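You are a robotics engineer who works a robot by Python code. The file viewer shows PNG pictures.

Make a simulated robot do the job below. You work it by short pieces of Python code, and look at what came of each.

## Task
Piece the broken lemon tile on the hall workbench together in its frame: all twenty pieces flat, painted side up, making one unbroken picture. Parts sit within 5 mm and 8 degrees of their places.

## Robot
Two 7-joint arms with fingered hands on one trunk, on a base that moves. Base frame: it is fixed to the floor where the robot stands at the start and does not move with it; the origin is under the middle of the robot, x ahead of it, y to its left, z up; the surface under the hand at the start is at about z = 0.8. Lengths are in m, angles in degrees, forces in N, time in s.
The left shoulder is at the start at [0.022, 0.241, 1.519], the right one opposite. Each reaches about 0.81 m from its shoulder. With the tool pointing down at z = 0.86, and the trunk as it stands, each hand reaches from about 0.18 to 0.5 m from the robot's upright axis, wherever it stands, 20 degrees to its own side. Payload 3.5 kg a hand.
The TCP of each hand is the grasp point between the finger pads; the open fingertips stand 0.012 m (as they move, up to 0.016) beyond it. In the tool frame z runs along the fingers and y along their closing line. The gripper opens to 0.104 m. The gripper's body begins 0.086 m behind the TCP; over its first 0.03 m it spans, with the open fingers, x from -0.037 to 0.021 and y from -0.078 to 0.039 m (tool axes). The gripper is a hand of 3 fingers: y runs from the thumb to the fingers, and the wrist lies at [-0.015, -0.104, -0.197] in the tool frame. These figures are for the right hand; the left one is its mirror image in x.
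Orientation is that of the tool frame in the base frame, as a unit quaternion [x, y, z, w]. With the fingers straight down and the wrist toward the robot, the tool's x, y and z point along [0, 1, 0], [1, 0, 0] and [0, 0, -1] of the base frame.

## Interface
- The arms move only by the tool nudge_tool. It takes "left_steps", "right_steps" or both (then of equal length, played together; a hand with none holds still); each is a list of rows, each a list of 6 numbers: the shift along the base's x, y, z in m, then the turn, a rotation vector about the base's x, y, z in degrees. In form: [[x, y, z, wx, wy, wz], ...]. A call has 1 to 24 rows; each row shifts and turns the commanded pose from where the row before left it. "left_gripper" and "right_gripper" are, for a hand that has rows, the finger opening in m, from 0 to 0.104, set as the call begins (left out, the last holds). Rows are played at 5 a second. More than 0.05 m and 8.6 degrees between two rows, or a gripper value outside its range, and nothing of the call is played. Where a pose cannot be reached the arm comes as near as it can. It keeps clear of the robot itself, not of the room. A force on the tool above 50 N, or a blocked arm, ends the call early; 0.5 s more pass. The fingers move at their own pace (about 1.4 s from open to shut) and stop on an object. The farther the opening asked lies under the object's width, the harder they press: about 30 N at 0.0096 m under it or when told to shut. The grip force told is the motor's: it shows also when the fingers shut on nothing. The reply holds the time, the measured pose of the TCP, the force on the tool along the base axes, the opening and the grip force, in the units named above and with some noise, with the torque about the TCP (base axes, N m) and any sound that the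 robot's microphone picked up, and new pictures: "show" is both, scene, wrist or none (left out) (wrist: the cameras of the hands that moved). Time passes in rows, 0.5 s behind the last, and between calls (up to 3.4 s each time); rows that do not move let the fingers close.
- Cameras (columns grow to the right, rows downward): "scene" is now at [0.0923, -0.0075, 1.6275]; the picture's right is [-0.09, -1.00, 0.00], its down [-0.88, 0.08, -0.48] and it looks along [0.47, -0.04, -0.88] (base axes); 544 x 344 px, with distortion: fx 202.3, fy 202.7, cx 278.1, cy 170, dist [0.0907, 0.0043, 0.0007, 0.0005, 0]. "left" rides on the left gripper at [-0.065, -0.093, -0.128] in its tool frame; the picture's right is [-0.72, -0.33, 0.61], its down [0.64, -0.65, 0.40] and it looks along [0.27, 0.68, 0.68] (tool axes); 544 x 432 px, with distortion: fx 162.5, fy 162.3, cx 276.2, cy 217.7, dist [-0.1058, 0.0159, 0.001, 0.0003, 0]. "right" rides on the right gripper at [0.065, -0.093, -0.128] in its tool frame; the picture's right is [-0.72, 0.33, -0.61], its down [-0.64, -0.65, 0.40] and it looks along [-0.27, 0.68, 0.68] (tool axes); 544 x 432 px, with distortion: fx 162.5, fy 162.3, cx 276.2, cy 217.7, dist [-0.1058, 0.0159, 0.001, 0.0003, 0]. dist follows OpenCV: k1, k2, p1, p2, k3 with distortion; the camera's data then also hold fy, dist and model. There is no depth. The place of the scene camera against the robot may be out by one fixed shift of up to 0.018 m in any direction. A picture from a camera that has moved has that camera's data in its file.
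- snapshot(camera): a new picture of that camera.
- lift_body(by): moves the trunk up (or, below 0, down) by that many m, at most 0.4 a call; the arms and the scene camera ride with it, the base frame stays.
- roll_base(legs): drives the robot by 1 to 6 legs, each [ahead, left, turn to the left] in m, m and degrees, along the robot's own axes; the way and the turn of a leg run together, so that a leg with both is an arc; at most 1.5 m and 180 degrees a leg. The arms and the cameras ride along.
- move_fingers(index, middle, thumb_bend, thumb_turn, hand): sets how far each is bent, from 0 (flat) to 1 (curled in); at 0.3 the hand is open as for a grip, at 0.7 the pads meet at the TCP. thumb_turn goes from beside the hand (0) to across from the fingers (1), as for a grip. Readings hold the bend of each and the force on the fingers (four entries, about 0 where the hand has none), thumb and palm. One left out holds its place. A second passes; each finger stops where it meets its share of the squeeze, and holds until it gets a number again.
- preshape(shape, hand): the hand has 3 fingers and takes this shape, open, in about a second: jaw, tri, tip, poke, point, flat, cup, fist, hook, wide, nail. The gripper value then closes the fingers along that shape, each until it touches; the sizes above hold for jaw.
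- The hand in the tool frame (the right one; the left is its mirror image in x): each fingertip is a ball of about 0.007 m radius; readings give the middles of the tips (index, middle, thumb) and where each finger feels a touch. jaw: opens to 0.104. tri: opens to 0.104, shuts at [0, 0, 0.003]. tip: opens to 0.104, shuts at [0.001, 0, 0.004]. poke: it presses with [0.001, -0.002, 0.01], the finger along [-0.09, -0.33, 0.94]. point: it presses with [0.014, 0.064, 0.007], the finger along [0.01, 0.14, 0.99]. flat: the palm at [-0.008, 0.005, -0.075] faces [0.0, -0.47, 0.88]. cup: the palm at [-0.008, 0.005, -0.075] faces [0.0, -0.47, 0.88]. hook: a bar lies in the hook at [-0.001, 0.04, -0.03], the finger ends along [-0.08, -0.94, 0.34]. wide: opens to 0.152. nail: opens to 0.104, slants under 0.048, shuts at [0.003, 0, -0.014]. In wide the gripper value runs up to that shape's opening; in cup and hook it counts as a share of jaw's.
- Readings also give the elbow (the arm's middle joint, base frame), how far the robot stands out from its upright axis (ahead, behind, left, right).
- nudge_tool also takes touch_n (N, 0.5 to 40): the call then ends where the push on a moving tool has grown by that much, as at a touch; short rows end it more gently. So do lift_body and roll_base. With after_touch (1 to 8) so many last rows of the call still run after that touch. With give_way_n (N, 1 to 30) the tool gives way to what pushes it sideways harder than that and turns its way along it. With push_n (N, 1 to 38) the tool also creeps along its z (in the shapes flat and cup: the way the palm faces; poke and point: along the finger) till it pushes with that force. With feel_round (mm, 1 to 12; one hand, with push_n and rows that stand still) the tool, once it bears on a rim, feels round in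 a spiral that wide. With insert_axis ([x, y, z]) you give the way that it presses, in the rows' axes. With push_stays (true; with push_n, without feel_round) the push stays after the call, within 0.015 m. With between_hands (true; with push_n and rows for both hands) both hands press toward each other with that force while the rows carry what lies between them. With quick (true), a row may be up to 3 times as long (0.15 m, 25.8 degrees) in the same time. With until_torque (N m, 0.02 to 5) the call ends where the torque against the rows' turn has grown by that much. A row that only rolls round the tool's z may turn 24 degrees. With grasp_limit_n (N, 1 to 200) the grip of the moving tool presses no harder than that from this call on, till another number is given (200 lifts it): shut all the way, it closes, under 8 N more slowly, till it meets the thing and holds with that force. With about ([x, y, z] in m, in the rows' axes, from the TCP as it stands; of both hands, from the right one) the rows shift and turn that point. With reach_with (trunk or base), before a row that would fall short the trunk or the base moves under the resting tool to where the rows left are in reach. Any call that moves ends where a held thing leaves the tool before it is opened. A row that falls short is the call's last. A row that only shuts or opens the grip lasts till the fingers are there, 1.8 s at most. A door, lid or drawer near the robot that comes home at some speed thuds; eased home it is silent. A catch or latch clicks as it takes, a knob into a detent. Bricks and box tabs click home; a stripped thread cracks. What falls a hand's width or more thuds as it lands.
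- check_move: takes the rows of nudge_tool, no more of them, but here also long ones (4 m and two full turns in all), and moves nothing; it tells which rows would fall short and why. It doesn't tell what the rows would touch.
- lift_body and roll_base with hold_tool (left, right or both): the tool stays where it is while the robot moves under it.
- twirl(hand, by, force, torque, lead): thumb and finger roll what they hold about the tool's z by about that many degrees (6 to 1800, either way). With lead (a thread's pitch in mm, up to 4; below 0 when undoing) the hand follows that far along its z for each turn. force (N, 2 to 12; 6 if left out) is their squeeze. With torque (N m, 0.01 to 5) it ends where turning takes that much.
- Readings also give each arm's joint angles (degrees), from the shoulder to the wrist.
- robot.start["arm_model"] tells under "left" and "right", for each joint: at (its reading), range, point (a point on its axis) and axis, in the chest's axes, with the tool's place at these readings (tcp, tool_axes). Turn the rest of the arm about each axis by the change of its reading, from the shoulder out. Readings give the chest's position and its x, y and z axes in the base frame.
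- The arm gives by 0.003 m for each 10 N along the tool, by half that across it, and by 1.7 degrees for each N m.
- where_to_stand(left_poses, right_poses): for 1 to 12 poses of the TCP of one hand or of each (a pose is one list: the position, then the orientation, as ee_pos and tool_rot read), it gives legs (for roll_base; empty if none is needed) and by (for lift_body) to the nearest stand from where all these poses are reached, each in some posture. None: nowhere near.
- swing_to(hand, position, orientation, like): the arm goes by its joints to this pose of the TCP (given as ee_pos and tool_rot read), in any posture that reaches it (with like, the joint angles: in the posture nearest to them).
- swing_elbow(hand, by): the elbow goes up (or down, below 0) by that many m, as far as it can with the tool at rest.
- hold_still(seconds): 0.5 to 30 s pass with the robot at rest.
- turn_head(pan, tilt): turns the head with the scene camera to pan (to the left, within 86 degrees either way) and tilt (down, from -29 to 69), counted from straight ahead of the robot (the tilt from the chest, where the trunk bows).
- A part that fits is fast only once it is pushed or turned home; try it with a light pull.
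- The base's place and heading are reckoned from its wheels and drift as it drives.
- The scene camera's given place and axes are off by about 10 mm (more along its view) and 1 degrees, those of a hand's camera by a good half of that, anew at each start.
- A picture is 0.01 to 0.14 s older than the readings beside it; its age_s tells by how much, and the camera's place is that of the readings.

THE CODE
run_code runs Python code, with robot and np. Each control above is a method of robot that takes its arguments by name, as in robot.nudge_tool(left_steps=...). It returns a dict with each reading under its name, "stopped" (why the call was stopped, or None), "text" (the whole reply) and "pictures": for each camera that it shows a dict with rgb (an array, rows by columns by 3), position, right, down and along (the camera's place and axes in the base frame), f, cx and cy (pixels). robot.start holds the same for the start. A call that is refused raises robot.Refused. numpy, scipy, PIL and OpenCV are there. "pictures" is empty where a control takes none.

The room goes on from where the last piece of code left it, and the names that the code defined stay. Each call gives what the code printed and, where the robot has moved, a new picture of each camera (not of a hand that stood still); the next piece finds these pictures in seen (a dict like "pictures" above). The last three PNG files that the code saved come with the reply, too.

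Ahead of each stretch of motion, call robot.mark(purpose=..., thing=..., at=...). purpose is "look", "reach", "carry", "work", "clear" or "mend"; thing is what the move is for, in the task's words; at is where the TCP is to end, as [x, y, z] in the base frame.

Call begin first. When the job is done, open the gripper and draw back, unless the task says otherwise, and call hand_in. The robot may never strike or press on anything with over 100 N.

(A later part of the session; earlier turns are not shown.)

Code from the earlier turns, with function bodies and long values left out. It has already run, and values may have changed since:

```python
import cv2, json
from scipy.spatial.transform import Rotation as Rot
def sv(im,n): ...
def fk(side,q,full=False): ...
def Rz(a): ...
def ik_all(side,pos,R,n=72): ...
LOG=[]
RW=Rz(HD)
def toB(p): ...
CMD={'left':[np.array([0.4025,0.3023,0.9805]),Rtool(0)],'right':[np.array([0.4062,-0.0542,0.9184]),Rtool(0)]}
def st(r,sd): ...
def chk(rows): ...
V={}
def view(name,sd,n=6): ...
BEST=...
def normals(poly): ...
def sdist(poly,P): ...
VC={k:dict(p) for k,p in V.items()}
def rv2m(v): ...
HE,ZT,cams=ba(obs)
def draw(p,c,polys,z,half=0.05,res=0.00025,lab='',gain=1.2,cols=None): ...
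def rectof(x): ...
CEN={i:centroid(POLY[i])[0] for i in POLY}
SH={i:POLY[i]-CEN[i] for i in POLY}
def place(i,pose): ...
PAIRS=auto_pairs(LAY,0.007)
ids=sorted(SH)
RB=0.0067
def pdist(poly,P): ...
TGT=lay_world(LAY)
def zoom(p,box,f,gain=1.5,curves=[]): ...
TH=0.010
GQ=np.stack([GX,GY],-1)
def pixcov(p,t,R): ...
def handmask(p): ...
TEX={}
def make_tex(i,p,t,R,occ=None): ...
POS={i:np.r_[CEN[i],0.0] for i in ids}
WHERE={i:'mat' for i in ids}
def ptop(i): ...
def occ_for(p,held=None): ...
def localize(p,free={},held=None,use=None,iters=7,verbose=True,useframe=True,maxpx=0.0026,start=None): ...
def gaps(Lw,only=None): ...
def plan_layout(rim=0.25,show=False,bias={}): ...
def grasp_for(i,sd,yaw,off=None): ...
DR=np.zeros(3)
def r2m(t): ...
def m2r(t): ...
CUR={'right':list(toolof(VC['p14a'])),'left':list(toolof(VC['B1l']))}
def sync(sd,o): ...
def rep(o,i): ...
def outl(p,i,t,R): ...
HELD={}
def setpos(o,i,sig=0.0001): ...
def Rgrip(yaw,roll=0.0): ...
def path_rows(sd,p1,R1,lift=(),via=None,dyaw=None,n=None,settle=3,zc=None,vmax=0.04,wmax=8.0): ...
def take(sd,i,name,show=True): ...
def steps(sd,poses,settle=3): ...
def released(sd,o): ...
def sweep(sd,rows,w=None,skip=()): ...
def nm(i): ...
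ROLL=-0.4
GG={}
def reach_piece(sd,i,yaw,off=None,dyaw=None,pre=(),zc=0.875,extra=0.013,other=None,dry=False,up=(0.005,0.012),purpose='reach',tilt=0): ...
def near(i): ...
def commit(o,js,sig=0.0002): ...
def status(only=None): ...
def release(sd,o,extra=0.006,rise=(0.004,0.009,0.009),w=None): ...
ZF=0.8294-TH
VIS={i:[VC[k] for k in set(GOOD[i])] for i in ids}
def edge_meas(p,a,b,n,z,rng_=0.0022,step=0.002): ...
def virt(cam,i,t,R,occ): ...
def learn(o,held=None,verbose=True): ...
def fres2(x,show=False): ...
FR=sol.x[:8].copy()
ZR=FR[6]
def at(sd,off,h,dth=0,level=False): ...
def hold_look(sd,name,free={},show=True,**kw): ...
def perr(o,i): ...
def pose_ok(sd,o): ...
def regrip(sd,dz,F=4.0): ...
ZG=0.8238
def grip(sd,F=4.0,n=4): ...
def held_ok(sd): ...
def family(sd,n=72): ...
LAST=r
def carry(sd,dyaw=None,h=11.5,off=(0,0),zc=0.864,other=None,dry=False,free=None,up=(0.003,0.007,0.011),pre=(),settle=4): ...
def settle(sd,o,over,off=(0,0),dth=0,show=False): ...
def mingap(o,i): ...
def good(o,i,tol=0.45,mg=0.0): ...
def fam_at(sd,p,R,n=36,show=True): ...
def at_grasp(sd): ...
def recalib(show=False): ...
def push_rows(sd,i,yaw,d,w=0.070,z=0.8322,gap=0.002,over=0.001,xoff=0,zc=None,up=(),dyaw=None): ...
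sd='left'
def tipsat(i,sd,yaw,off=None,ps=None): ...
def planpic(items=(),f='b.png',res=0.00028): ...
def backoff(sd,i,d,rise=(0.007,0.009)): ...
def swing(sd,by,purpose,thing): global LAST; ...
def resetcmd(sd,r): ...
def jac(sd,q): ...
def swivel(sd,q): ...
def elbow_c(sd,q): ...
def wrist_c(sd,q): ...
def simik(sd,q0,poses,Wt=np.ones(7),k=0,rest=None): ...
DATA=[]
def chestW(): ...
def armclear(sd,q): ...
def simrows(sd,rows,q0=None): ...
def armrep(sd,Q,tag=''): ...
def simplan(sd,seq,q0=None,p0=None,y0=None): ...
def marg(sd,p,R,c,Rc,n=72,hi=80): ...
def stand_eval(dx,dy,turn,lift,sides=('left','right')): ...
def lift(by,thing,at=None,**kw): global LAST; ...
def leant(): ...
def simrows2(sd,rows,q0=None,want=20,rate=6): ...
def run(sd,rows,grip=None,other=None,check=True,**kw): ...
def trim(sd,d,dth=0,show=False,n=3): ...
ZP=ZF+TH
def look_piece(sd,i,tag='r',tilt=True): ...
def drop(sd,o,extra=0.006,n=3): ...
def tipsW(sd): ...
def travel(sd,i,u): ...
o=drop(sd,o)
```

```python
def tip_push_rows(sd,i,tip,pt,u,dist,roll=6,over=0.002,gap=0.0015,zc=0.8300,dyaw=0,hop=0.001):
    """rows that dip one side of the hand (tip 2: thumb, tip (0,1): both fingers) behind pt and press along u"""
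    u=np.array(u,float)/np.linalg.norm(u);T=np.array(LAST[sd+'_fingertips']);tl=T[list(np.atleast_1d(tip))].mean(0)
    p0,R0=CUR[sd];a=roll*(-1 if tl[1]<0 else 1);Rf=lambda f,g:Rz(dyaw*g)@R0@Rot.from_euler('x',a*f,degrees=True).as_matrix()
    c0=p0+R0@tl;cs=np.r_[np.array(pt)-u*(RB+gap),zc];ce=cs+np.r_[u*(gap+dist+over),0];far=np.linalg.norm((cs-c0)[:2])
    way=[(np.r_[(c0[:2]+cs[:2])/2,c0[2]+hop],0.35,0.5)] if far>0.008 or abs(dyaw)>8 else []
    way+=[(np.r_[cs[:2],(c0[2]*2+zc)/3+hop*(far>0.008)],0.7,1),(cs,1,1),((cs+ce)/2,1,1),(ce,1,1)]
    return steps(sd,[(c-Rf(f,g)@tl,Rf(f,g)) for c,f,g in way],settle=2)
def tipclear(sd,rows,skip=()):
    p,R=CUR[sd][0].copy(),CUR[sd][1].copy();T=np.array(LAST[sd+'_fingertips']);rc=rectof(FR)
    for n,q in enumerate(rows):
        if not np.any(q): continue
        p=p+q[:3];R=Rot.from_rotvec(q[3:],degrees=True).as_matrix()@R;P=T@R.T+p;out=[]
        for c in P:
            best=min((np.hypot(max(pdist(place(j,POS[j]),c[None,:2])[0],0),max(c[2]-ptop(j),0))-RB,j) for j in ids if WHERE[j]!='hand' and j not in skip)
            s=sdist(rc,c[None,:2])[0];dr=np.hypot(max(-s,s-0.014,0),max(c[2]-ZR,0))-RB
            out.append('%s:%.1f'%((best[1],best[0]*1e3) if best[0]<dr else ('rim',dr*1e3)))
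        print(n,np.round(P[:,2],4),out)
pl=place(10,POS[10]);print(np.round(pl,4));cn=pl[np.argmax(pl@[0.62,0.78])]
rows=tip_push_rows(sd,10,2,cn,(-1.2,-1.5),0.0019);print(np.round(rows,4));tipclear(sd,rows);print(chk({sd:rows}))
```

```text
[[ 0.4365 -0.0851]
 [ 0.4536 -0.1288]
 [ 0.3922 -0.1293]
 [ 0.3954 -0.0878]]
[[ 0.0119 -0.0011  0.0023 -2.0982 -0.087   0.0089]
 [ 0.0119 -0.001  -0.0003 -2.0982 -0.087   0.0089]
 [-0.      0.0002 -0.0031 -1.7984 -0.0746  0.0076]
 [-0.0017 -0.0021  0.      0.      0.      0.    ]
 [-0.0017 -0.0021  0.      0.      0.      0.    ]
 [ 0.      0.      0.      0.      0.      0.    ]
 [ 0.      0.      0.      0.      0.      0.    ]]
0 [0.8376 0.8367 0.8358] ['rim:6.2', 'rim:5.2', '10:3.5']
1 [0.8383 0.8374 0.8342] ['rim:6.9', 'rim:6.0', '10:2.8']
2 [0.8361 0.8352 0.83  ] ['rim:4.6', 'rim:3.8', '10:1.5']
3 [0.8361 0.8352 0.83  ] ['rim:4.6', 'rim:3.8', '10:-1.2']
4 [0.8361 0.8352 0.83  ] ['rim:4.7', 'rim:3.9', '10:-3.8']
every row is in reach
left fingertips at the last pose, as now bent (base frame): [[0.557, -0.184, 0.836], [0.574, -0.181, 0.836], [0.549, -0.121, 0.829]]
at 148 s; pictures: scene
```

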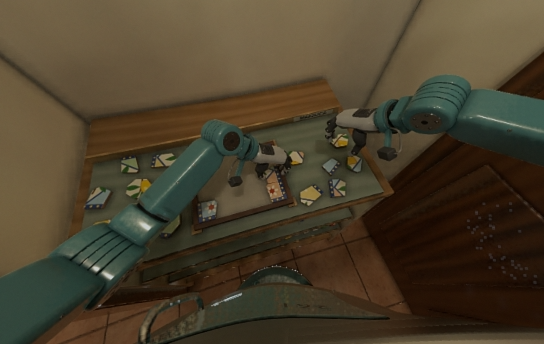

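```python
rows=np.insert(rows,3,np.zeros(6),0)
robot.mark(purpose='work',thing=nm(10),at=toB(m2r(CUR[sd][0]+rows[:,:3].sum(0))).tolist())
r=run(sd,rows,check=False);print(r.get(sd+'_touch'),r.get(sd+'_mean force'));o=look_piece(sd,10,'p');status([5])
```

```text
left t 149.8 stop None pos [ 0.4434 -0.1163  0.837 ] err mm [-0.2  1.4  0.8] rot err [-0.24 -0.16  0.11] yaw -86.9 
   F [0.6, 1.7, -0.3] w 0.0502 g 0.1 q [33.6, 4.6, -39.9, 74.9, 51.7, -62.6, -46.7] elb [0.253 0.204 1.024] 
   tips [[-0.0061, 0.0309, 0.0032], [0.0104, 0.0322, 0.0041], [0.0006, -0.035, 0.0032]] ff [0.0, 0.0, 0.1, 0.0, 1.9, 0.0] chest [ 0.0266 -0.0046  1.2765]
[None, None, [-0.0048, -0.0306, 0.0037]] [0.49, 1.77, 0.4]
10 [ 0.4184 -0.1109  0.8292] [-0.52 -0.05 15.33] sig [0.28 0.45 0.58 0.48 0.34 0.22]
cam shift [0.3  0.59 0.2 ] [-0.1   0.06  0.03] sig [0.33 0.26 0.25] step 0.009 frame ([0, 11, 18, 0], np.float64(0.36))
  5[-0.4,-0.0,0.1d r0.15 f0.9] 10[-1.6,-2.0,0.0d r0.13 f0.8] 13[0.0,-0.1,-0.2d r0.16 f0.6] 20[0.1,0.0,0.1d r0.06 f0.8]
shift [-1.6  -1.96  0.03]
gaps {(5, 10): [0.4, -0.0], (10, 'R'): [-0.4, -0.5]}
gaps {(5, 10): [0.4, -0.0], (5, 'R'): [1.8, 1.4], (5, 'N'): [-0.3, -0.5]}
at 150 s; pictures: scene, left, a.png
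```

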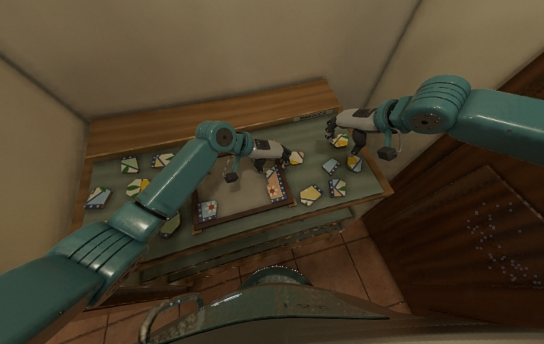

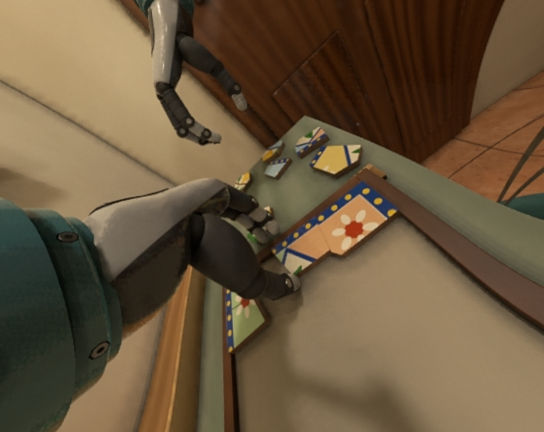

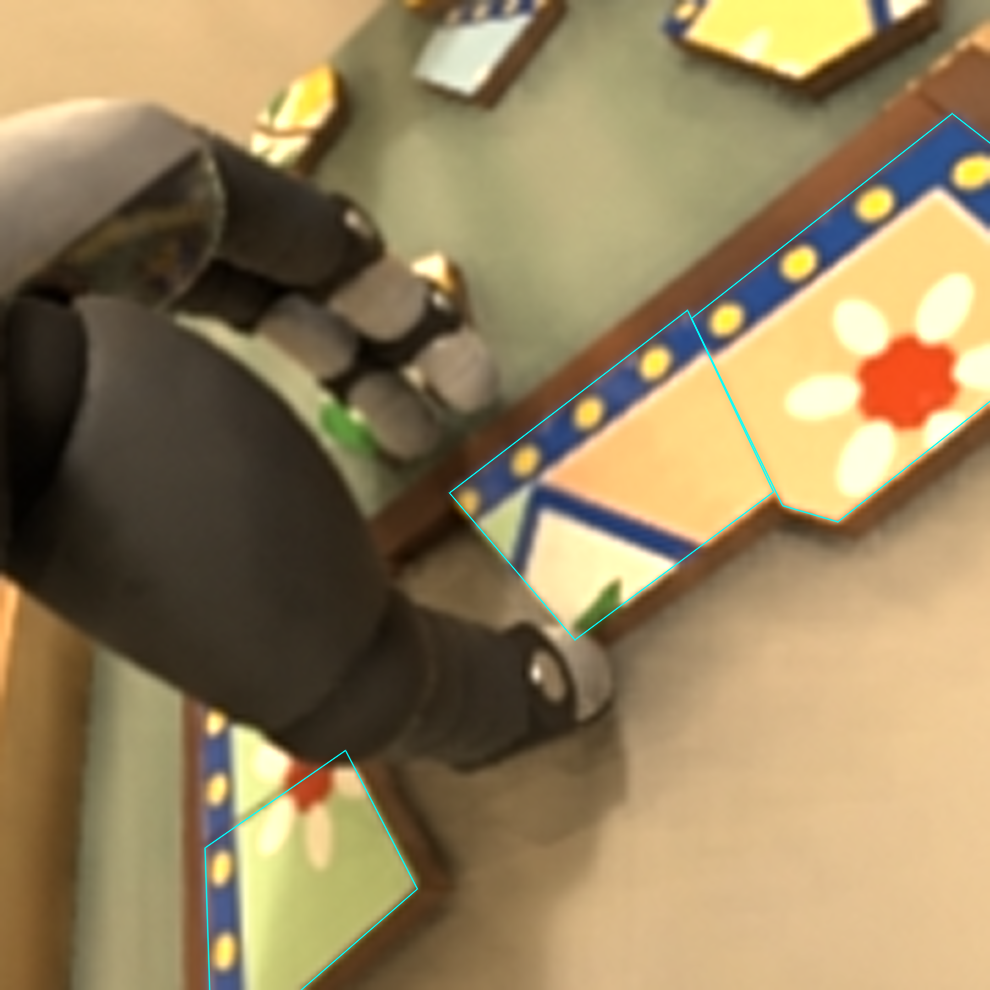

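```python
def worstclear(sd,rows,sw=52):
    c,Rc=chestW();p,R=fk(sd,np.array(LAST[sd+'_joint angles']));best=(1,None)
    for n,r_ in enumerate(np.asarray(rows,float)):
        p=p+Rc.T@r_[:3];R=rv2m(Rc.T@np.radians(r_[3:]))@R
        if n%2: continue
        Q,E,W=ik_all(sd,p,R,36);Q=Q[Q[:,5]<0] if len(Q) else Q
        if not len(Q): continue
        q=Q[np.argmin([abs(swivel(sd,a)-sw) for a in Q])];d=armclear(sd,q)[0]
        if d<best[0]: best=(d,n,round(swivel(sd,q)))
    return best
pre=[[0.002,0.0028,0,0,0,0]]
rows=reach_piece(sd,11,-91,off=0.0,zc=0.868,pre=pre,up=(0.006,0.010),dry=True);wc=worstclear(sd,rows);print(wc)
if wc[0]>0.015:
    o=reach_piece(sd,11,-91,off=0.0,zc=0.868,pre=pre,up=(0.006,0.010));learn(o)
    if pose_ok(sd,o): o=grip(sd,F=3.5);print(held_ok(sd))
```

```text
{'i': 11, 'sd': 'left', 'yaw': -91, 'off': np.float64(0.0), 'tcp': array([0.3572, 0.1921]), 'w': np.float64(0.0457), 'dy': np.float64(-0.0001), 'angs': [0, 0, 2], 'worst': np.float64(1.9060674150083614)}
clear mm {10: (0.4, 0), 11: (5.1, 17)} rows 23
every row is in reach
left fingertips at the last pose, as now bent (base frame): [[0.419, 0.103, 0.821], [0.436, 0.105, 0.821], [0.415, 0.169, 0.821]]
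(np.float64(0.009814533218873323), 10, 50)
at 150 s; pictures: scene
```

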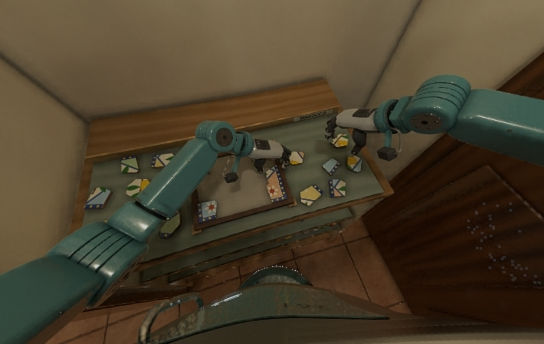

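```python
BOW=[np.zeros(2),np.zeros(2)]
def fly(sd,p1,R1,zc,up=(0.004,0.010),down=(0.010,0.006,0.003),dyaw=None,settle=3,pre=(),vmax=0.045):
    """straight up, arc over, straight down"""
    save=[CUR[sd][0].copy(),CUR[sd][1].copy()];pre=np.array(pre,float).reshape(-1,6)
    CUR[sd][0]=CUR[sd][0]+pre[:,:3].sum(0)
    for q in pre: CUR[sd][1]=rv2m(np.radians(q[3:]))@CUR[sd][1]
    p0=CUR[sd][0]+[0,0,sum(up)];pe=np.array(p1)+[0,0,sum(down)]
    zv=zc+(zc-(p0[2]+pe[2])/2)/3
    rows=path_rows(sd,pe,R1,lift=up,via=[np.r_[p0[:2]+BOW[0],zv],np.r_[pe[:2]+BOW[1],zv]],dyaw=dyaw,settle=0,vmax=vmax,wmax=8.4)
    CUR[sd]=save
    return np.concatenate([pre,rows,np.array([[0,0,-d,0,0,0] for d in down]).reshape(-1,6),np.zeros((settle,6))])
BOW=[np.array([-0.09,0.03]),np.array([-0.03,-0.03])]
rows=reach_piece(sd,11,-91,off=0.0,zc=0.868,pre=pre,up=(0.006,0.010),dry=True);wc=worstclear(sd,rows);print(wc)
try:
  if wc[0]>0.02:
    o=reach_piece(sd,11,-91,off=0.0,zc=0.868,pre=pre,up=(0.006,0.010));learn(o)
    if pose_ok(sd,o): o=grip(sd,F=3.5);print(held_ok(sd))
finally: BOW=[np.zeros(2),np.zeros(2)]
```

```text
{'i': 11, 'sd': 'left', 'yaw': -91, 'off': np.float64(0.0), 'tcp': array([0.3572, 0.1921]), 'w': np.float64(0.0457), 'dy': np.float64(-0.0001), 'angs': [0, 0, 2], 'worst': np.float64(1.9060674150083614)}
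clear mm {10: (0.4, 0), 11: (5.1, 15)} rows 21
every row is in reach
left fingertips at the last pose, as now bent (base frame): [[0.419, 0.103, 0.821], [0.436, 0.105, 0.821], [0.415, 0.169, 0.821]]
(np.float64(0.0160077798403484), 8, 50)
at 150 s; pictures: scene
```

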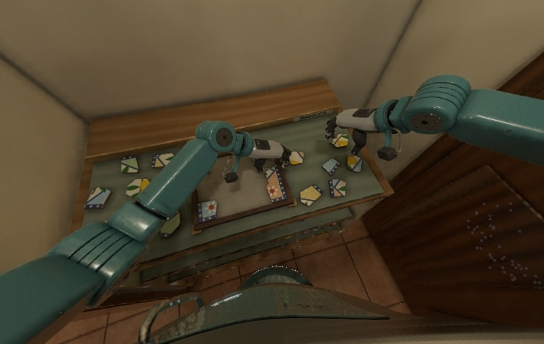

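```python
def lin_rows(sd,q0,q1,n):
    c,Rc=chestW();p0,R0=fk(sd,q0);p1,R1=fk(sd,q1);return np.tile(np.r_[Rc@(p1-p0)/n,Rc@Rot.from_matrix(R1@R0.T).as_rotvec(degrees=True)/n],(n,1))
T_=[([21.8,13,4.6,102.6,53.8,-111.9,-68.9],[-7.1,35.5,7.9,101.9,74.1,-92.2,-88.5],13),([-6.8,35.4,7.5,101.8,73.5,-92.0,-88.4],[15.2,13.6,-19.1,104.9,48.8,-89.2,-54.8],12),([15.2,13.6,-19.1,104.9,48.8,-89.2,-54.8],[33.5,4.8,-42.9,80.8,45.4,-69,-38.2],13)]
for q0,q1,n in T_:
    q0=np.array(q0);q1=np.array(q1);rs=lin_rows('left',q0,q1,n);print('actual %.0f -> %.0f'%(swivel('left',q0),swivel('left',q1)),[round(swivel('left',simrows2('left',rs,q0,want=w)[-1])) for w in (0,20,24,28,32)])
for s,t,q0,q1,ps in DATA:
    rs=lin_rows(s,q0,q1,len(ps));print(s[0],t,'actual %.0f -> %.0f'%(swivel(s,q0),swivel(s,q1)),[round(swivel(s,simrows2(s,rs,q0,want=w)[-1])) for w in (0,20,24,28,32)])
for w in (24,28,32): armrep(sd,simrows2(sd,rows,want=w))
```

```text
actual 11 -> 46 [27, 50, 54, 61, 66]
actual 45 -> 20 [19, 19, 20, 23, 29]
actual 20 -> 28 [10, 13, 20, 28, 37]
r 10.8 actual 30 -> 35 [35, 35, 43, 52, 57]
r 12.9 actual 35 -> 44 [43, 43, 43, 43, 43]
r 27.5 actual 44 -> 40 [40, 40, 40, 40, 40]
r 43.5 actual 41 -> 41 [41, 41, 41, 41, 41]
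r 52.4 actual 41 -> 88 [1, 7, 9, 14, 19]
r 70.1 actual 89 -> 105 [106, 118, 113, 108, 103]
r 73.1 actual 105 -> 122 [126, 121, 115, 110, 106]
r 102.7 actual 83 -> 106 [105, 105, 105, 105, 105]
l 109.2 actual 18 -> 8 [8, -7, -15, -14, -13]
l 114.6 actual 8 -> 21 [21, 13, 4, -2, 3]
l 119.4 actual 21 -> 40 [39, 39, 39, 39, 44]
l 130.0 actual 40 -> 45 [46, 46, 46, 47, 55]
  arm: wall -10 mm, bench 102 mm, joint margin 27 (j4), |j6|min 63, end elbow [0.141 0.443 1.067] sw 63
  arm: wall -10 mm, bench 102 mm, joint margin 27 (j4), |j6|min 63, end elbow [0.141 0.443 1.067] sw 63
  arm: wall -30 mm, bench 118 mm, joint margin 27 (j4), |j6|min 56, end elbow [0.164 0.463 1.098] sw 74
at 150 s; pictures: none, as the robot has not moved
```

```python
def q_at(sd,p,R,sw):
    c,Rc=chestW();Q,E,W=ik_all(sd,Rc.T@(m2r(p)-c),Rc.T@rv2m(DR).T@R,144);Q=Q[Q[:,5]<0];return Q[np.argmin([abs(swivel(sd,a)-sw) for a in Q])]
def jointpath(sd,q0,q1,n=13,show=True):
    c,Rc=chestW();Q=np.linspace(q0,q1,n);P=[];low=[]
    for q in Q:
        p,R=fk(sd,q);p=r2m(c+Rc@p);R=Rc@R;P.append(p);low.append((np.array([[0,0.04,0.012],[0,-0.04,0.012]])@R.T+p)[:,2].min())
    if show: print(np.round(np.c_[P,low],3))
    armrep(sd,Q);return np.array(P),np.array(low)
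print(swivel(sd,np.array(LAST['left_joint angles'])));armrep(sd,simrows(sd,rows))
q0=simrows(sd,np.array([[0.002,0.0028,0,0,0,0],[0,0,0.03,0,0,0]]))[-1]
g=grasp_for(11,sd,-91,0.0);q1=q_at(sd,np.r_[g['tcp'],0.865],Rgrip(-91,ROLL),30);print(np.round(q0),np.round(q1))
jointpath(sd,q0,q1);armrep(sd,simrows(sd,[[0,0,-0.041,0,0,0]],q1))
print([ (t,r.get('stopped')) for t,cm,r in LOG if 'swing' in r.get('text','')][:3])
```

```text
27.06205297446996
  arm: wall -10 mm, bench 102 mm, joint margin 27 (j4), |j6|min 63, end elbow [0.141 0.443 1.067] sw 63
[ 35.   6. -39.  80.  51. -67. -43.] [ -2.  25.   5. 114.  63. -95. -68.]
[[ 0.444 -0.113  0.866  0.85 ]
 [ 0.439 -0.092  0.863  0.847]
 [ 0.435 -0.07   0.861  0.844]
 [ 0.431 -0.046  0.858  0.841]
 [ 0.426 -0.021  0.856  0.839]
 [ 0.42   0.004  0.854  0.837]
 [ 0.414  0.031  0.853  0.836]
 [ 0.406  0.058  0.853  0.836]
 [ 0.398  0.085  0.853  0.837]
 [ 0.389  0.112  0.854  0.839]
 [ 0.379  0.139  0.857  0.842]
 [ 0.368  0.166  0.86   0.847]
 [ 0.357  0.192  0.865  0.853]]
  arm: wall 58 mm, bench 96 mm, joint margin 20 (j6), |j6|min 67, end elbow [0.108 0.358 1.001] sw 30
  arm: wall 63 mm, bench 107 mm, joint margin 25 (j6), |j6|min 90, end elbow [0.101 0.351 0.997] sw 30
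[]
at 150 s; pictures: none, as the robot has not moved
```

```python
def hop(sd,p,R,sw,thing,purpose='reach',minlow=0.840,at=None):
    global LAST
    q1=q_at(sd,p,R,sw);P,low=jointpath(sd,np.array(LAST[sd+'_joint angles']),q1,show=False);print('lowest tip',round(low.min(),4))
    if low.min()<minlow or min(armclear(sd,q)[0] for q in np.linspace(LAST[sd+'_joint angles'],q1,13))<0.02: raise RuntimeError('joint path not clear')
    pr,Rr=m2r(p),rv2m(DR).T@R
    robot.mark(purpose=purpose,thing=thing,at=toB(m2r(p if at is None else at)).tolist())
    r=robot.swing_to(hand=sd,position=toB(pr).tolist(),orientation=Rot.from_matrix(RW@Rr).as_quat().tolist(),like=q1.tolist());LAST=r
    CMD[sd][0]=pr.copy();CMD[sd][1]=Rr.copy();CUR[sd]=[np.array(p,float),R.copy()]
    LOG.append((r['time'],{s:(CMD[s][0].copy(),CMD[s][1].copy()) for s in CMD},dict({k:v for k,v in r.items() if k!='pictures'},swing=True)));st(r,sd);leant();return r
def descend(sd,i,yaw,off=None,extra=0.013):
    k='v%d_%d'%(i,len(V));o=localize(view(k,sd),free={i:(0.0007,1)});sync(sd,o);learn(o)
    if i in o['P']: setpos(o,i)
    g=grasp_for(i,sd,yaw,off);g['R']=Rgrip(yaw,ROLL);GG[sd]=g;tgt=np.r_[g['tcp'],ZG+0.0005];z0=CUR[sd][0][2]
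    rows=steps(sd,[(tgt+[0,0,(z0-tgt[2])*f],g['R']) for f in (0.72,0.42,0.2,0.06,0)]);sweep(sd,rows,g['w']+extra)
    robot.mark(purpose='reach',thing=nm(i),at=toB(m2r(tgt)).tolist());run(sd,rows,grip=g['w']+extra);return at_grasp(sd)
robot.mark(purpose='clear',thing=nm(10),at=toB(m2r(CUR[sd][0]+[0.002,0.003,0.04])).tolist())
r=run(sd,[[0.002,0.0028,0,0,0,0],[0,0,0.008,0,0,0],[0,0,0.016,0,0,0],[0,0,0.016,0,0,0]],grip=0.0587,check=False)
o=localize(view('m_%d'%len(V),sd),free={10:(0.0005,1),5:(0.0005,1)});sync(sd,o);commit(o,[5,10]);status([5,10]);learn(o)
hop(sd,np.r_[g['tcp'],0.870],Rgrip(-91,ROLL),30,nm(11),at=np.r_[g['tcp'],ZG])
o=descend(sd,11,-91,0.0)
if pose_ok(sd,o): o=grip(sd,F=3.5);print(held_ok(sd))
```

```text
arm: wall 169 mm, bench 119 mm, joint margin 28 (j2), |j6|min 63, end elbow [0.261 0.212 1.027] sw 28
  arm: wall 169 mm, bench 119 mm, joint margin 28 (j2), |j6|min 63, end elbow [0.261 0.212 1.027] sw 28
left t 151.0 stop None pos [ 0.4465 -0.1151  0.8773] err mm [ 0.9 -0.2  1.1] rot err [-0.24 -0.27  0.23] yaw -86.8 
   F [0.5, -0.4, -0.3] w 0.0582 g 0.0 q [36.9, 8.1, -42.9, 82.0, 53.6, -65.8, -39.1] elb [0.268 0.218 1.029] 
   tips [[-0.006, 0.0366, 0.0037], [0.0112, 0.0366, 0.0037], [0.0003, -0.037, 0.0031]] ff [0.0, 0.1, 0.1, 0.0, 0.0, 0.0] chest [ 0.0266 -0.0047  1.2763]
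cam shift [0.36 0.21 0.18] [-0.03  0.1   0.02] sig [0.38 0.25 0.27] step 0.002 frame ([0, 19, 8, 0], np.float64(0.17))
  5[0.0,0.0,-0.2d r0.13 f0.9] 10[-0.1,0.1,0.1d r0.13 f0.8] 13[0.1,-0.4,-0.2d r0.10 f0.7] 16[-0.0,0.0,0.0d r0.07 f0.5] 19[0.0,0.0,-0.0d r0.10 f0.8] 20[-0.0,0.0,0.0d r0.06 f0.8]
gaps {(5, 10): [0.1, -0.0], (10, 'R'): [-0.3, -0.4], (5, 'R'): [1.7, 1.6], (5, 'N'): [-0.3, -0.4]}
  arm: wall 57 mm, bench 97 mm, joint margin 19 (j6), |j6|min 66, end elbow [0.109 0.359 1.001] sw 30
lowest tip 0.8457
left t 152.9 stop None pos [0.3579 0.1919 0.8702] err mm [-0.6  0.5  0.4] rot err [-0.12 -0.04  0.05] yaw -90.6 
   F [-1.3, 1.0, -0.1] w 0.0582 g 0.1 q [-1.9, 26.3, 5.2, 114.5, 64.3, -94.8, -66.9] elb [0.105 0.362 1.005] 
   tips [[-0.006, 0.0366, 0.0037], [0.0112, 0.0366, 0.0037], [0.0003, -0.037, 0.0031]] ff [0.0, 0.1, 0.0, 0.1, 0.0, 0.0] chest [ 0.0266 -0.005   1.2766]
cam shift [-1.06 -0.11 -1.09] [-0.06 -0.    0.06] sig [0.32 0.43 0.36] step 0.002 frame ([0, 0, 14, 0], np.float64(0.11))
  2[0.0,0.0,0.0d r0.18 f0.5] 3[-0.0,-0.0,-0.0d r0.10 f0.8] 7[0.0,0.1,-0.1d r0.11 f0.8] 11[0.2,0.0,0.7d r0.24 f0.7] 12[0.0,-0.0,0.1d r0.13 f0.3]
clear mm {11: (5.1, 2)} rows 8
  arm: wall 55 mm, bench 109 mm, joint margin 22 (j6), |j6|min 89, end elbow [0.103 0.355 1.   ] sw 31
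  arm: wall 55 mm, bench 109 mm, joint margin 22 (j6), |j6|min 89, end elbow [0.103 0.355 1.   ] sw 31
left t 154.6 stop None pos [0.3593 0.1921 0.8249] err mm [-0.9  0.4 -0. ] rot err [-0.09  0.12  0.26] yaw -90.6 
   F [-0.3, 0.0, -0.2] w 0.0582 g 0.1 q [-2.8, 25.1, 2.8, 107.0, 61.9, -89.1, -73.2] elb [0.102 0.36  1.004] 
   tips [[-0.006, 0.0366, 0.0037], [0.0112, 0.0366, 0.0037], [0.0003, -0.037, 0.0031]] ff [0.1, 0.1, 0.0, 0.0, 0.0, 0.0] chest [ 0.0265 -0.0048  1.2766]
cam shift [-1.32  0.1  -0.57] [-0.15  0.    0.16] sig [0.32 0.37 0.35] step 0.001 frame ([0, 0, 14, 0], np.float64(0.1))
  2[0.0,-0.0,0.0d r0.21 f0.1] 3[-0.0,-0.1,-0.0d r0.11 f0.8] 7[0.0,0.1,-0.1d r0.11 f0.8] 8[-0.0,-0.0,-0.0d r0.09 f0.2] 11[-0.0,0.1,0.1d r0.22 f0.7] 12[0.1,0.0,0.1d r0.18 f0.3]
tool error mm [0.07 0.26 0.58] [-0.08  0.13  0.22] None
left t 156.4 stop None pos [0.3594 0.1922 0.8248] err mm [-0.8  0.5 -0.1] rot err [-0.09  0.12  0.26] yaw -90.6 
   F [-0.4, -0.5, -0.3] w 0.0416 g 3.4 q [-2.8, 25.2, 2.8, 107.0, 61.9, -89.1, -73.3] elb [0.102 0.36  1.004] 
   tips [[-0.0066, 0.0269, 0.0038], [0.0106, 0.027, 0.0037], [-0.0006, -0.0299, 0.0029]] ff [2.4, 1.5, 0.0, 0.0, 3.9, 0.1] chest [ 0.0266 -0.0048  1.2766]
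[[-0.0065, 0.0216, 0.0034], [0.0108, 0.0203, 0.0036], [0.0001, -0.0233, 0.0033]]
cam shift [-1.34  0.11 -0.62] [-0.14  0.01  0.17] sig [0.32 0.38 0.34] step 0.001 frame ([0, 0, 14, 0], np.float64(0.1))
  2[0.0,-0.0,0.0d r0.22 f0.1] 3[-0.0,-0.1,-0.0d r0.11 f0.8] 7[0.0,0.1,-0.1d r0.11 f0.8] 8[-0.0,-0.0,0.0d r0.07 f0.3] 11[0.6,-0.3,1.1d r0.20 f0.5] 12[0.1,0.0,0.0d r0.14 f0.3]
in hand [ 0.53 -0.15  2.83] tool [0.3574 0.1926 0.8243]
True
at 156 s; pictures: scene, left, a.png
```

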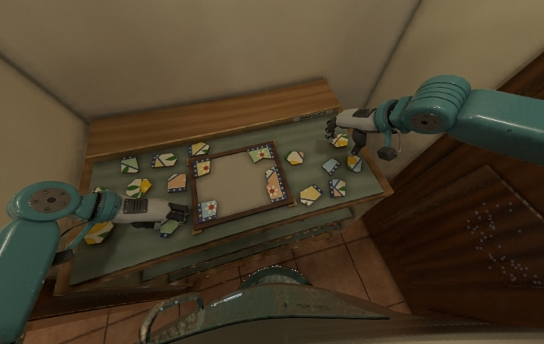

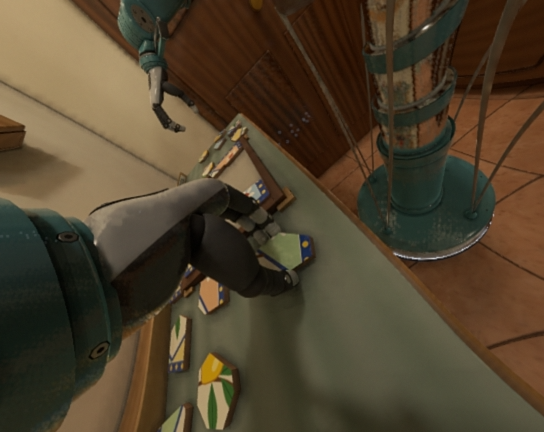

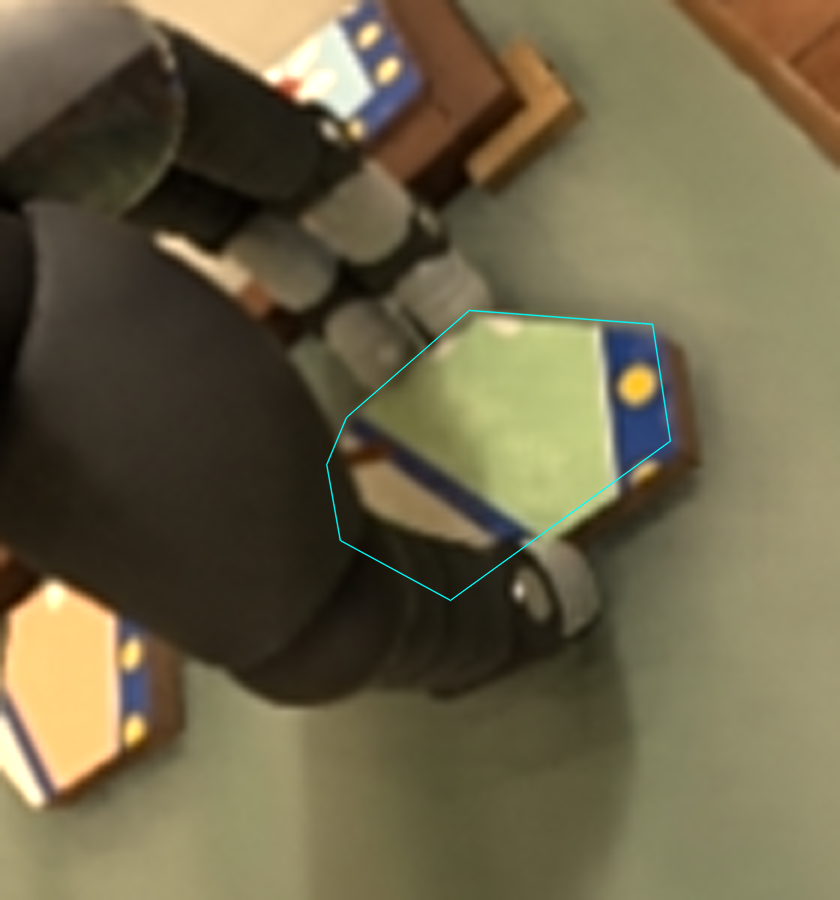

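```python
k=[k for k in V if k.startswith('h11')][-1];oh=localize(V[k],free={11:(0.003,3)},use=None,verbose=False) if False else o
t,R=o['P'][11];pl=SH[11]@R[:2,:2].T+t[:2]
a=draw(o['cam'],t[:2],[pl],t[2],0.05,0.00016,gain=1.5)
b=draw(VC[BEST[11]],CEN[11],[SH[11]+CEN[11]],ZT,0.05,0.00016,gain=1.5)
sv(np.concatenate([a,b],1),'a.png');print(BEST[11],len(VIS[11]))
sv(cv2.resize(np.clip(TEX[11]['I'],0,255).astype(np.uint8),None,fx=4,fy=4),'b.png')
```

```text
A3l 11
at 156 s; pictures: a.png, b.png
```

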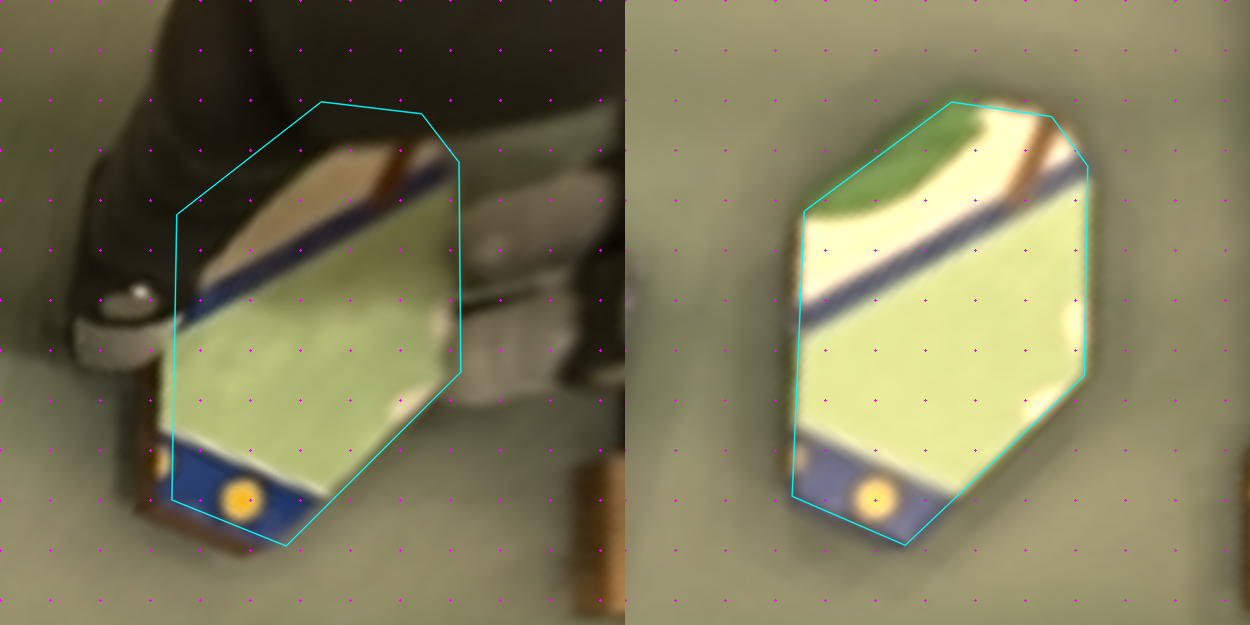

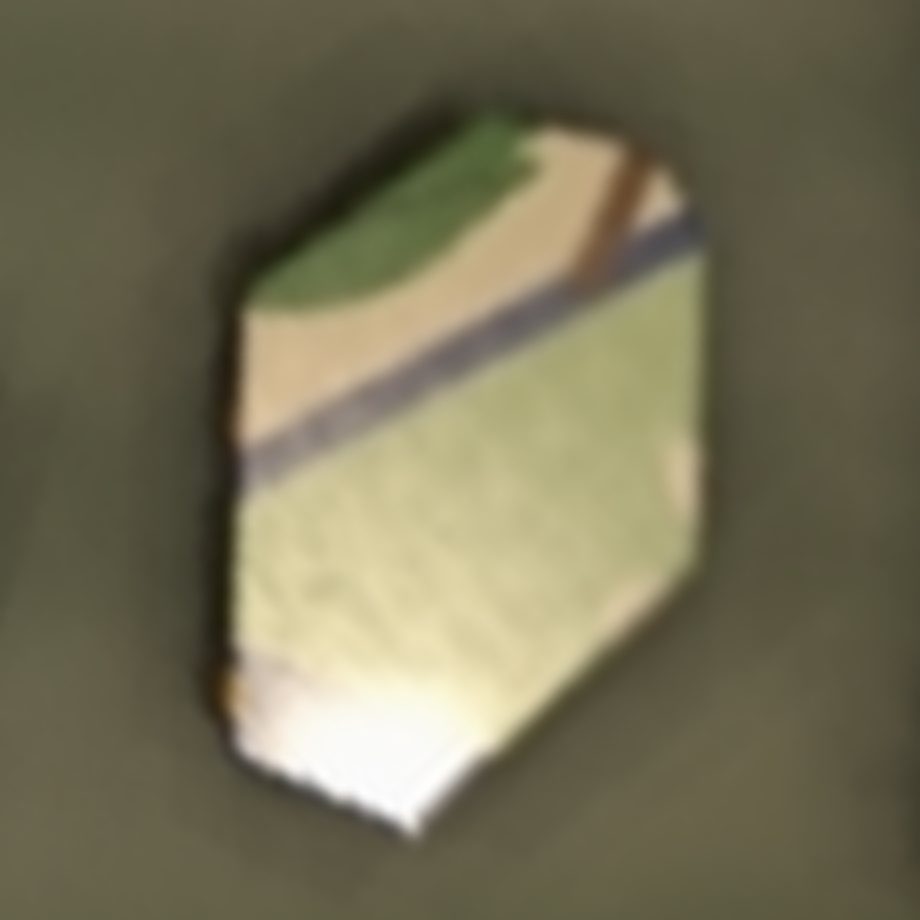

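```python
def texim(tx,lab):
    im=np.clip(tx['I']*1.2,0,255).astype(np.uint8).copy();im[~tx['ok']]//=2;cv2.putText(im,lab,(4,20),0,0.6,(0,255,255),2);return im
def mont(ims,n):
    ims=list(ims)+[np.zeros_like(ims[0])]*(-len(ims)%n);return np.concatenate([np.concatenate(ims[k:k+n],1) for k in range(0,len(ims),n)],0)
sv(mont([texim(TEX[i],'%d %.2f'%(i,np.sqrt(np.trace(TEX[i]['C']))*1e3)) for i in ids],5),'a.png')
cand=[make_tex(11,q,np.r_[CEN[11],ZT],np.eye(3),q.get('occ')) for q in VIS[11]]
sv(mont([texim(t,'%d %.2f'%(k,np.sqrt(np.trace(t['C']))*1e3)) for k,t in enumerate(cand)],4),'b.png')
```

```text
at 156 s; pictures: a.png, b.png
```

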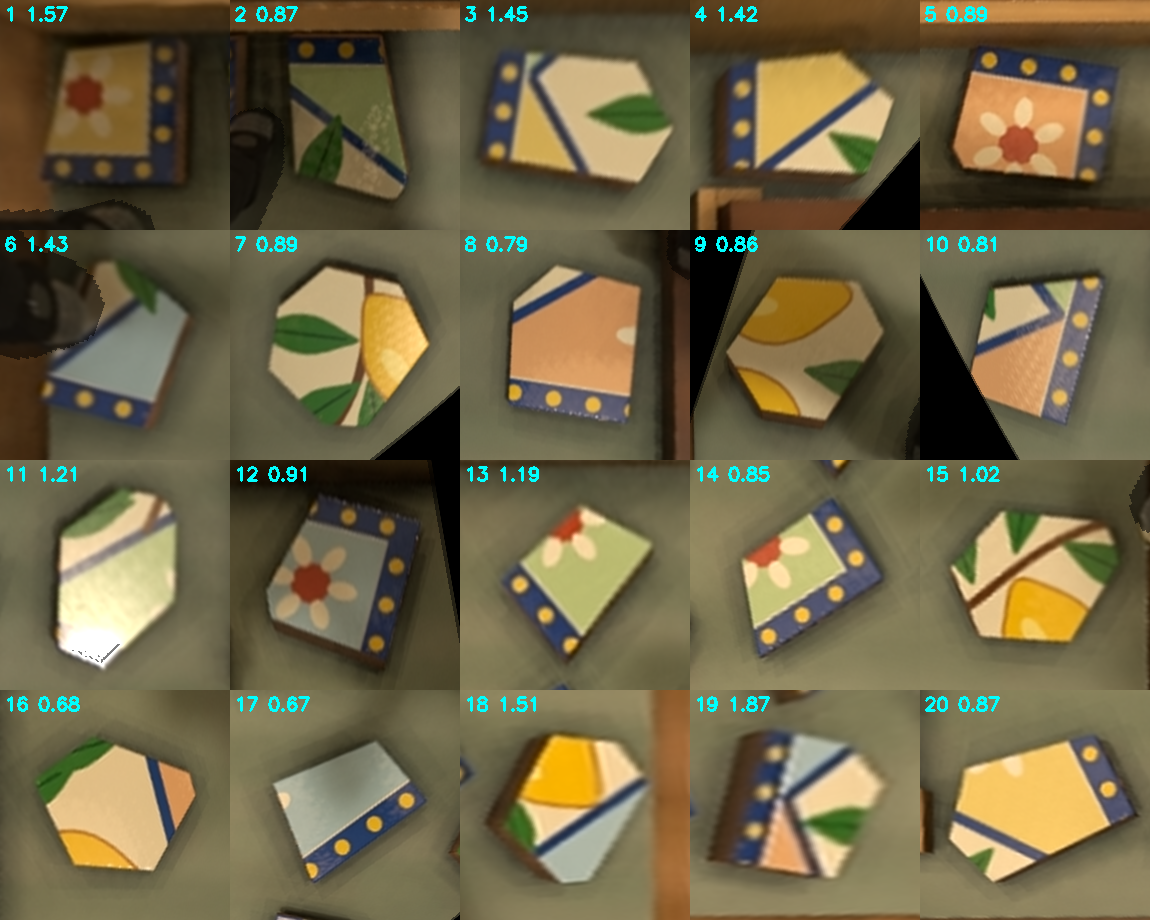

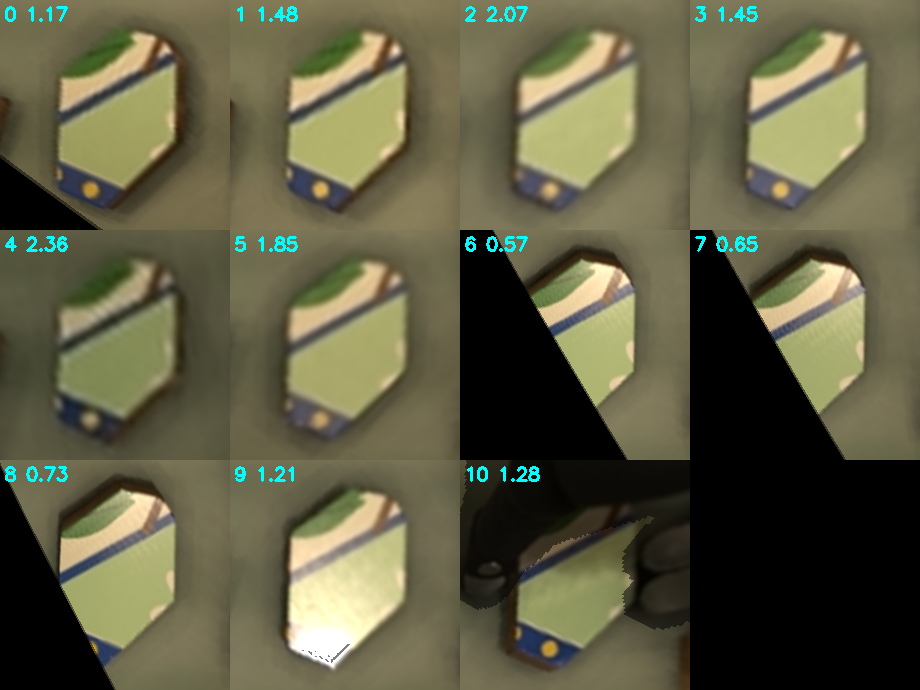

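```python
TEX[11]=cand[0];del VIS[11][9:]
TEXOLD={}
def learn(o,held=None,verbose=True):
    cam=o['cam'];occ=occ_for(cam,held);msg=[]
    for i,(t,R) in o['P'].items():
        if WHERE[i]!='mat' or o['infos'][i]['rel']>0.2: continue
        s_=np.sqrt(np.linalg.eigvalsh(pixcov(cam,t,R)).max())
        if s_>0.0013: continue
        tx=make_tex(i,cam,t,R,occ);ins=sdist(SH[i],GQ)<0
        if (tx['I'].min(-1)[ins]>215).mean()>0.005: continue
        VIS[i].append(virt(cam,i,t,R,occ))
        if tx['ok'][ins].mean()>max(0.97*TEX[i]['ok'][ins].mean(),0.8) and np.trace(tx['C'])<0.8*np.trace(TEX[i]['C']) and o['infos'][i]['rel']<0.16: TEXOLD.setdefault(i,[]).append(TEX[i]);TEX[i]=tx;msg.append(i)
    if verbose and msg: print('sharper templates',msg)
def edgecheck(o,i,pose=None):
    t,R=pose or (o['heldW'] if WHERE[i]=='hand' and 'heldW' in o else o['P'][i]);q=virt(o['cam'],i,t,R,handmask(o['cam']));poly=SH[i]+CEN[i];n,L=normals(poly);out=[]
    nb={(j if a==i else k):(b if a==i else a) for a,j,b,k in PAIRS if i in (a,b)}
    for j in range(len(poly)):
        m=edge_meas(q,poly[j],poly[(j+1)%len(poly)],n[j],ZT,0.0025)
        if len(m): m=m[m[:,2]>15]
        if len(m)>2: out.append('%s:%.2f(%d)'%(nb.get(j,'rim'),np.median(m[:,1])*1e3,len(m)))
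    print('edges out of outline, mm',out)
WHERE[11]='mat';HELD.pop(sd);POS[11]=np.array([0.3573,0.1932,0.]);o=take(sd,11,k);edgecheck(o,11)
t,R=o['P'][11];sv(draw(o['cam'],t[:2],[SH[11]@R[:2,:2].T+t[:2]],t[2],0.05,0.00012,gain=1.5),'a.png')
```

```text
cam shift [-1.35  0.09 -0.58] [-0.14  0.01  0.17] sig [0.32 0.38 0.34] step 0.002 frame ([0, 0, 14, 0], np.float64(0.1))
  2[0.0,-0.0,0.0d r0.22 f0.1] 3[-0.0,-0.1,-0.0d r0.11 f0.8] 7[0.0,0.1,-0.1d r0.11 f0.8] 8[-0.0,-0.0,0.0d r0.07 f0.3] 11[0.3,1.1,0.3d r0.22 f0.5] 12[0.1,-0.0,0.0d r0.14 f0.3]
in hand [ 0.17 -1.75  2.85] tool [0.3574 0.1925 0.8243]
edges out of outline, mm ['14:-0.16(13)', 'rim:0.20(7)', '10:0.12(7)']
at 156 s; pictures: a.png
```

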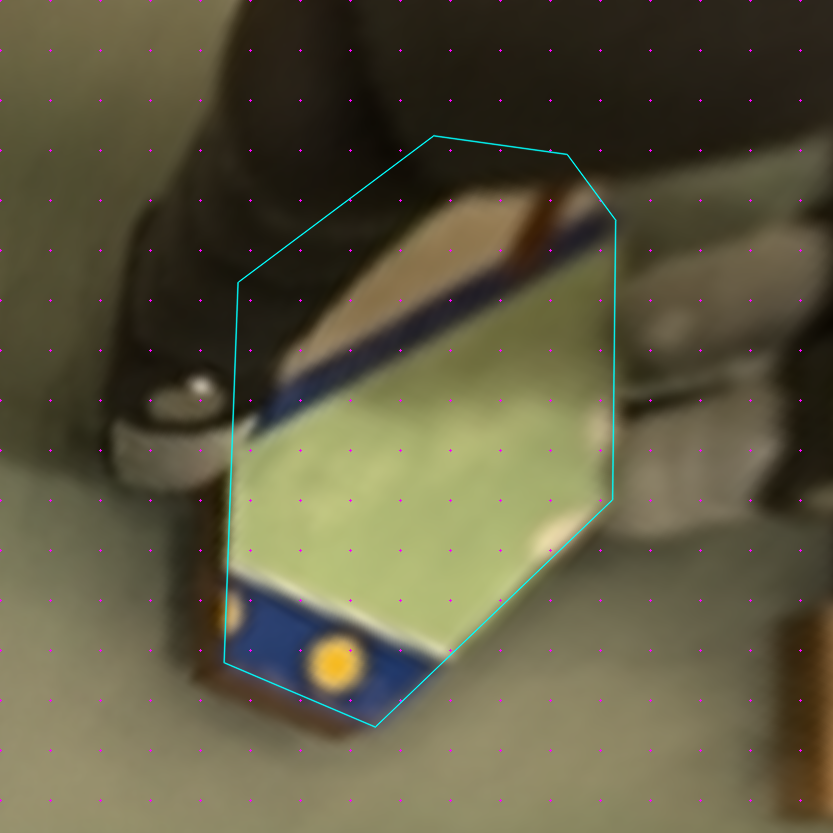

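```python
plan_layout(rim=0.3);L_={i:(POS[i] if WHERE[i]=='frame' else TGT[i]) for i in ids};print({k:np.round(v,1).tolist() for k,v in gaps(L_,[11,2,16]).items()})
rows=carry(sd,dyaw=114,h=13,dry=True);armrep(sd,simrows(sd,rows)[:8]);print(worstclear(sd,rows[:8],45))
o=carry(sd,dyaw=114,h=13);edgecheck(o,11)
```

```text
planned gaps min -0.29 mean 0.76 max 2.09
{(2, 3): [0.7, 0.6], (2, 13): [0.7, 0.9], (2, 11): [1.2, 0.9], (2, 15): [0.7, 0.6], (11, 13): [1.3, 1.4], (11, 14): [1.4, 2.0], (11, 15): [0.9, 1.2], (11, 16): [1.3, 0.8], (10, 11): [2.1, 1.8], (10, 16): [1.5, 1.1], (5, 16): [0.7, 0.9], (8, 16): [1.7, 1.6], (9, 16): [0.8, 1.2], (15, 16): [0.8, 0.9], (2, 'F'): [0.3, 0.3], (11, 'R'): [0.2, 0.3]}
clear mm {10: (3.0, 21), 13: (3.0, 21), 14: (3.0, 21)} rows 26
every row is in reach
left fingertips at the last pose, as now bent (base frame): [[0.601, -0.118, 0.842], [0.592, -0.103, 0.842], [0.55, -0.143, 0.842]]
  arm: wall 54 mm, bench 111 mm, joint margin 23 (j4), |j6|min 84, end elbow [0.077 0.31  0.983] sw 19
(np.float64(0.01709533831673686), 2, 50)
clear mm {10: (3.0, 21), 13: (3.0, 21), 14: (3.0, 21)} rows 26
  arm: wall 54 mm, bench 111 mm, joint margin -16 (j2), |j6|min 67, end elbow [0.125 0.026 1.052] sw -37
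  arm: wall 54 mm, bench 104 mm, joint margin 17 (j2), |j6|min 77, end elbow [0.292 0.15  1.066] sw 52
   elbow on the way [0.133 0.225 0.975] [8.3, 3.1, -28.4, 112.0, -6.5, -78.2, 17.0]
left t 162.1 stop None pos [ 0.4675 -0.0931  0.8452] err mm [-0.2  1.  -0.6] rot err [-0.12  0.23  0.05] yaw 22.5 
   F [-0.1, -0.4, -1.0] w 0.0421 g 3.2 q [35.4, -9.5, -54.3, 72.1, -17.4, -94.6, 83.2] elb [0.237 0.13  1.035] 
   tips [[-0.0066, 0.0269, 0.0038], [0.0106, 0.027, 0.0037], [-0.0006, -0.0299, 0.0029]] ff [2.6, 1.5, 0.0, 0.0, 4.1, 0.0] chest [ 0.0265 -0.0048  1.2768]
[[-0.0062, 0.0205, 0.0036], [0.011, 0.0211, 0.0044], [-0.0003, -0.0237, 0.0035]]
cam shift [-0.88 -0.37 -0.04] [-0.   -0.07  0.09] sig [0.24 0.19 0.17] step 0.000 frame ([7, 0, 25, 0], np.float64(0.22))
  5[-0.1,-0.0,-0.0d r0.17 f0.9] 10[-0.1,0.2,0.1d r0.14 f0.7] 12[-0.1,0.0,-0.1d r0.20 f0.8] 13[0.0,-0.0,-0.0d r0.11 f0.1] 14[-0.0,-0.1,0.1d r0.16 f0.8] 16[0.0,0.0,0.1d r0.07 f0.9]
  held moved (world axes) [ 0.24 -0.23  0.08] [0.1  0.39 0.64] rel 0.15 frac 0.53 sig [0.17 0.22 0.32 0.62 0.7  0.19]
piece 11 vs target: xy mm [-1.07 -1.5 ] bottom over floor 13.05 rot [0.19 0.73 0.35]
gaps {(11, 13): [3.2, 3.0], (11, 14): [2.1, 2.4], (10, 11): [0.4, 0.3], (11, 'R'): [-1.2, -1.3]}
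err [-1.14 -1.48 13.05  0.35]
edges out of outline, mm ['14:-0.20(12)', 'rim:-0.09(7)', '10:-0.04(7)']
at 162 s; pictures: scene, left, a.png
```

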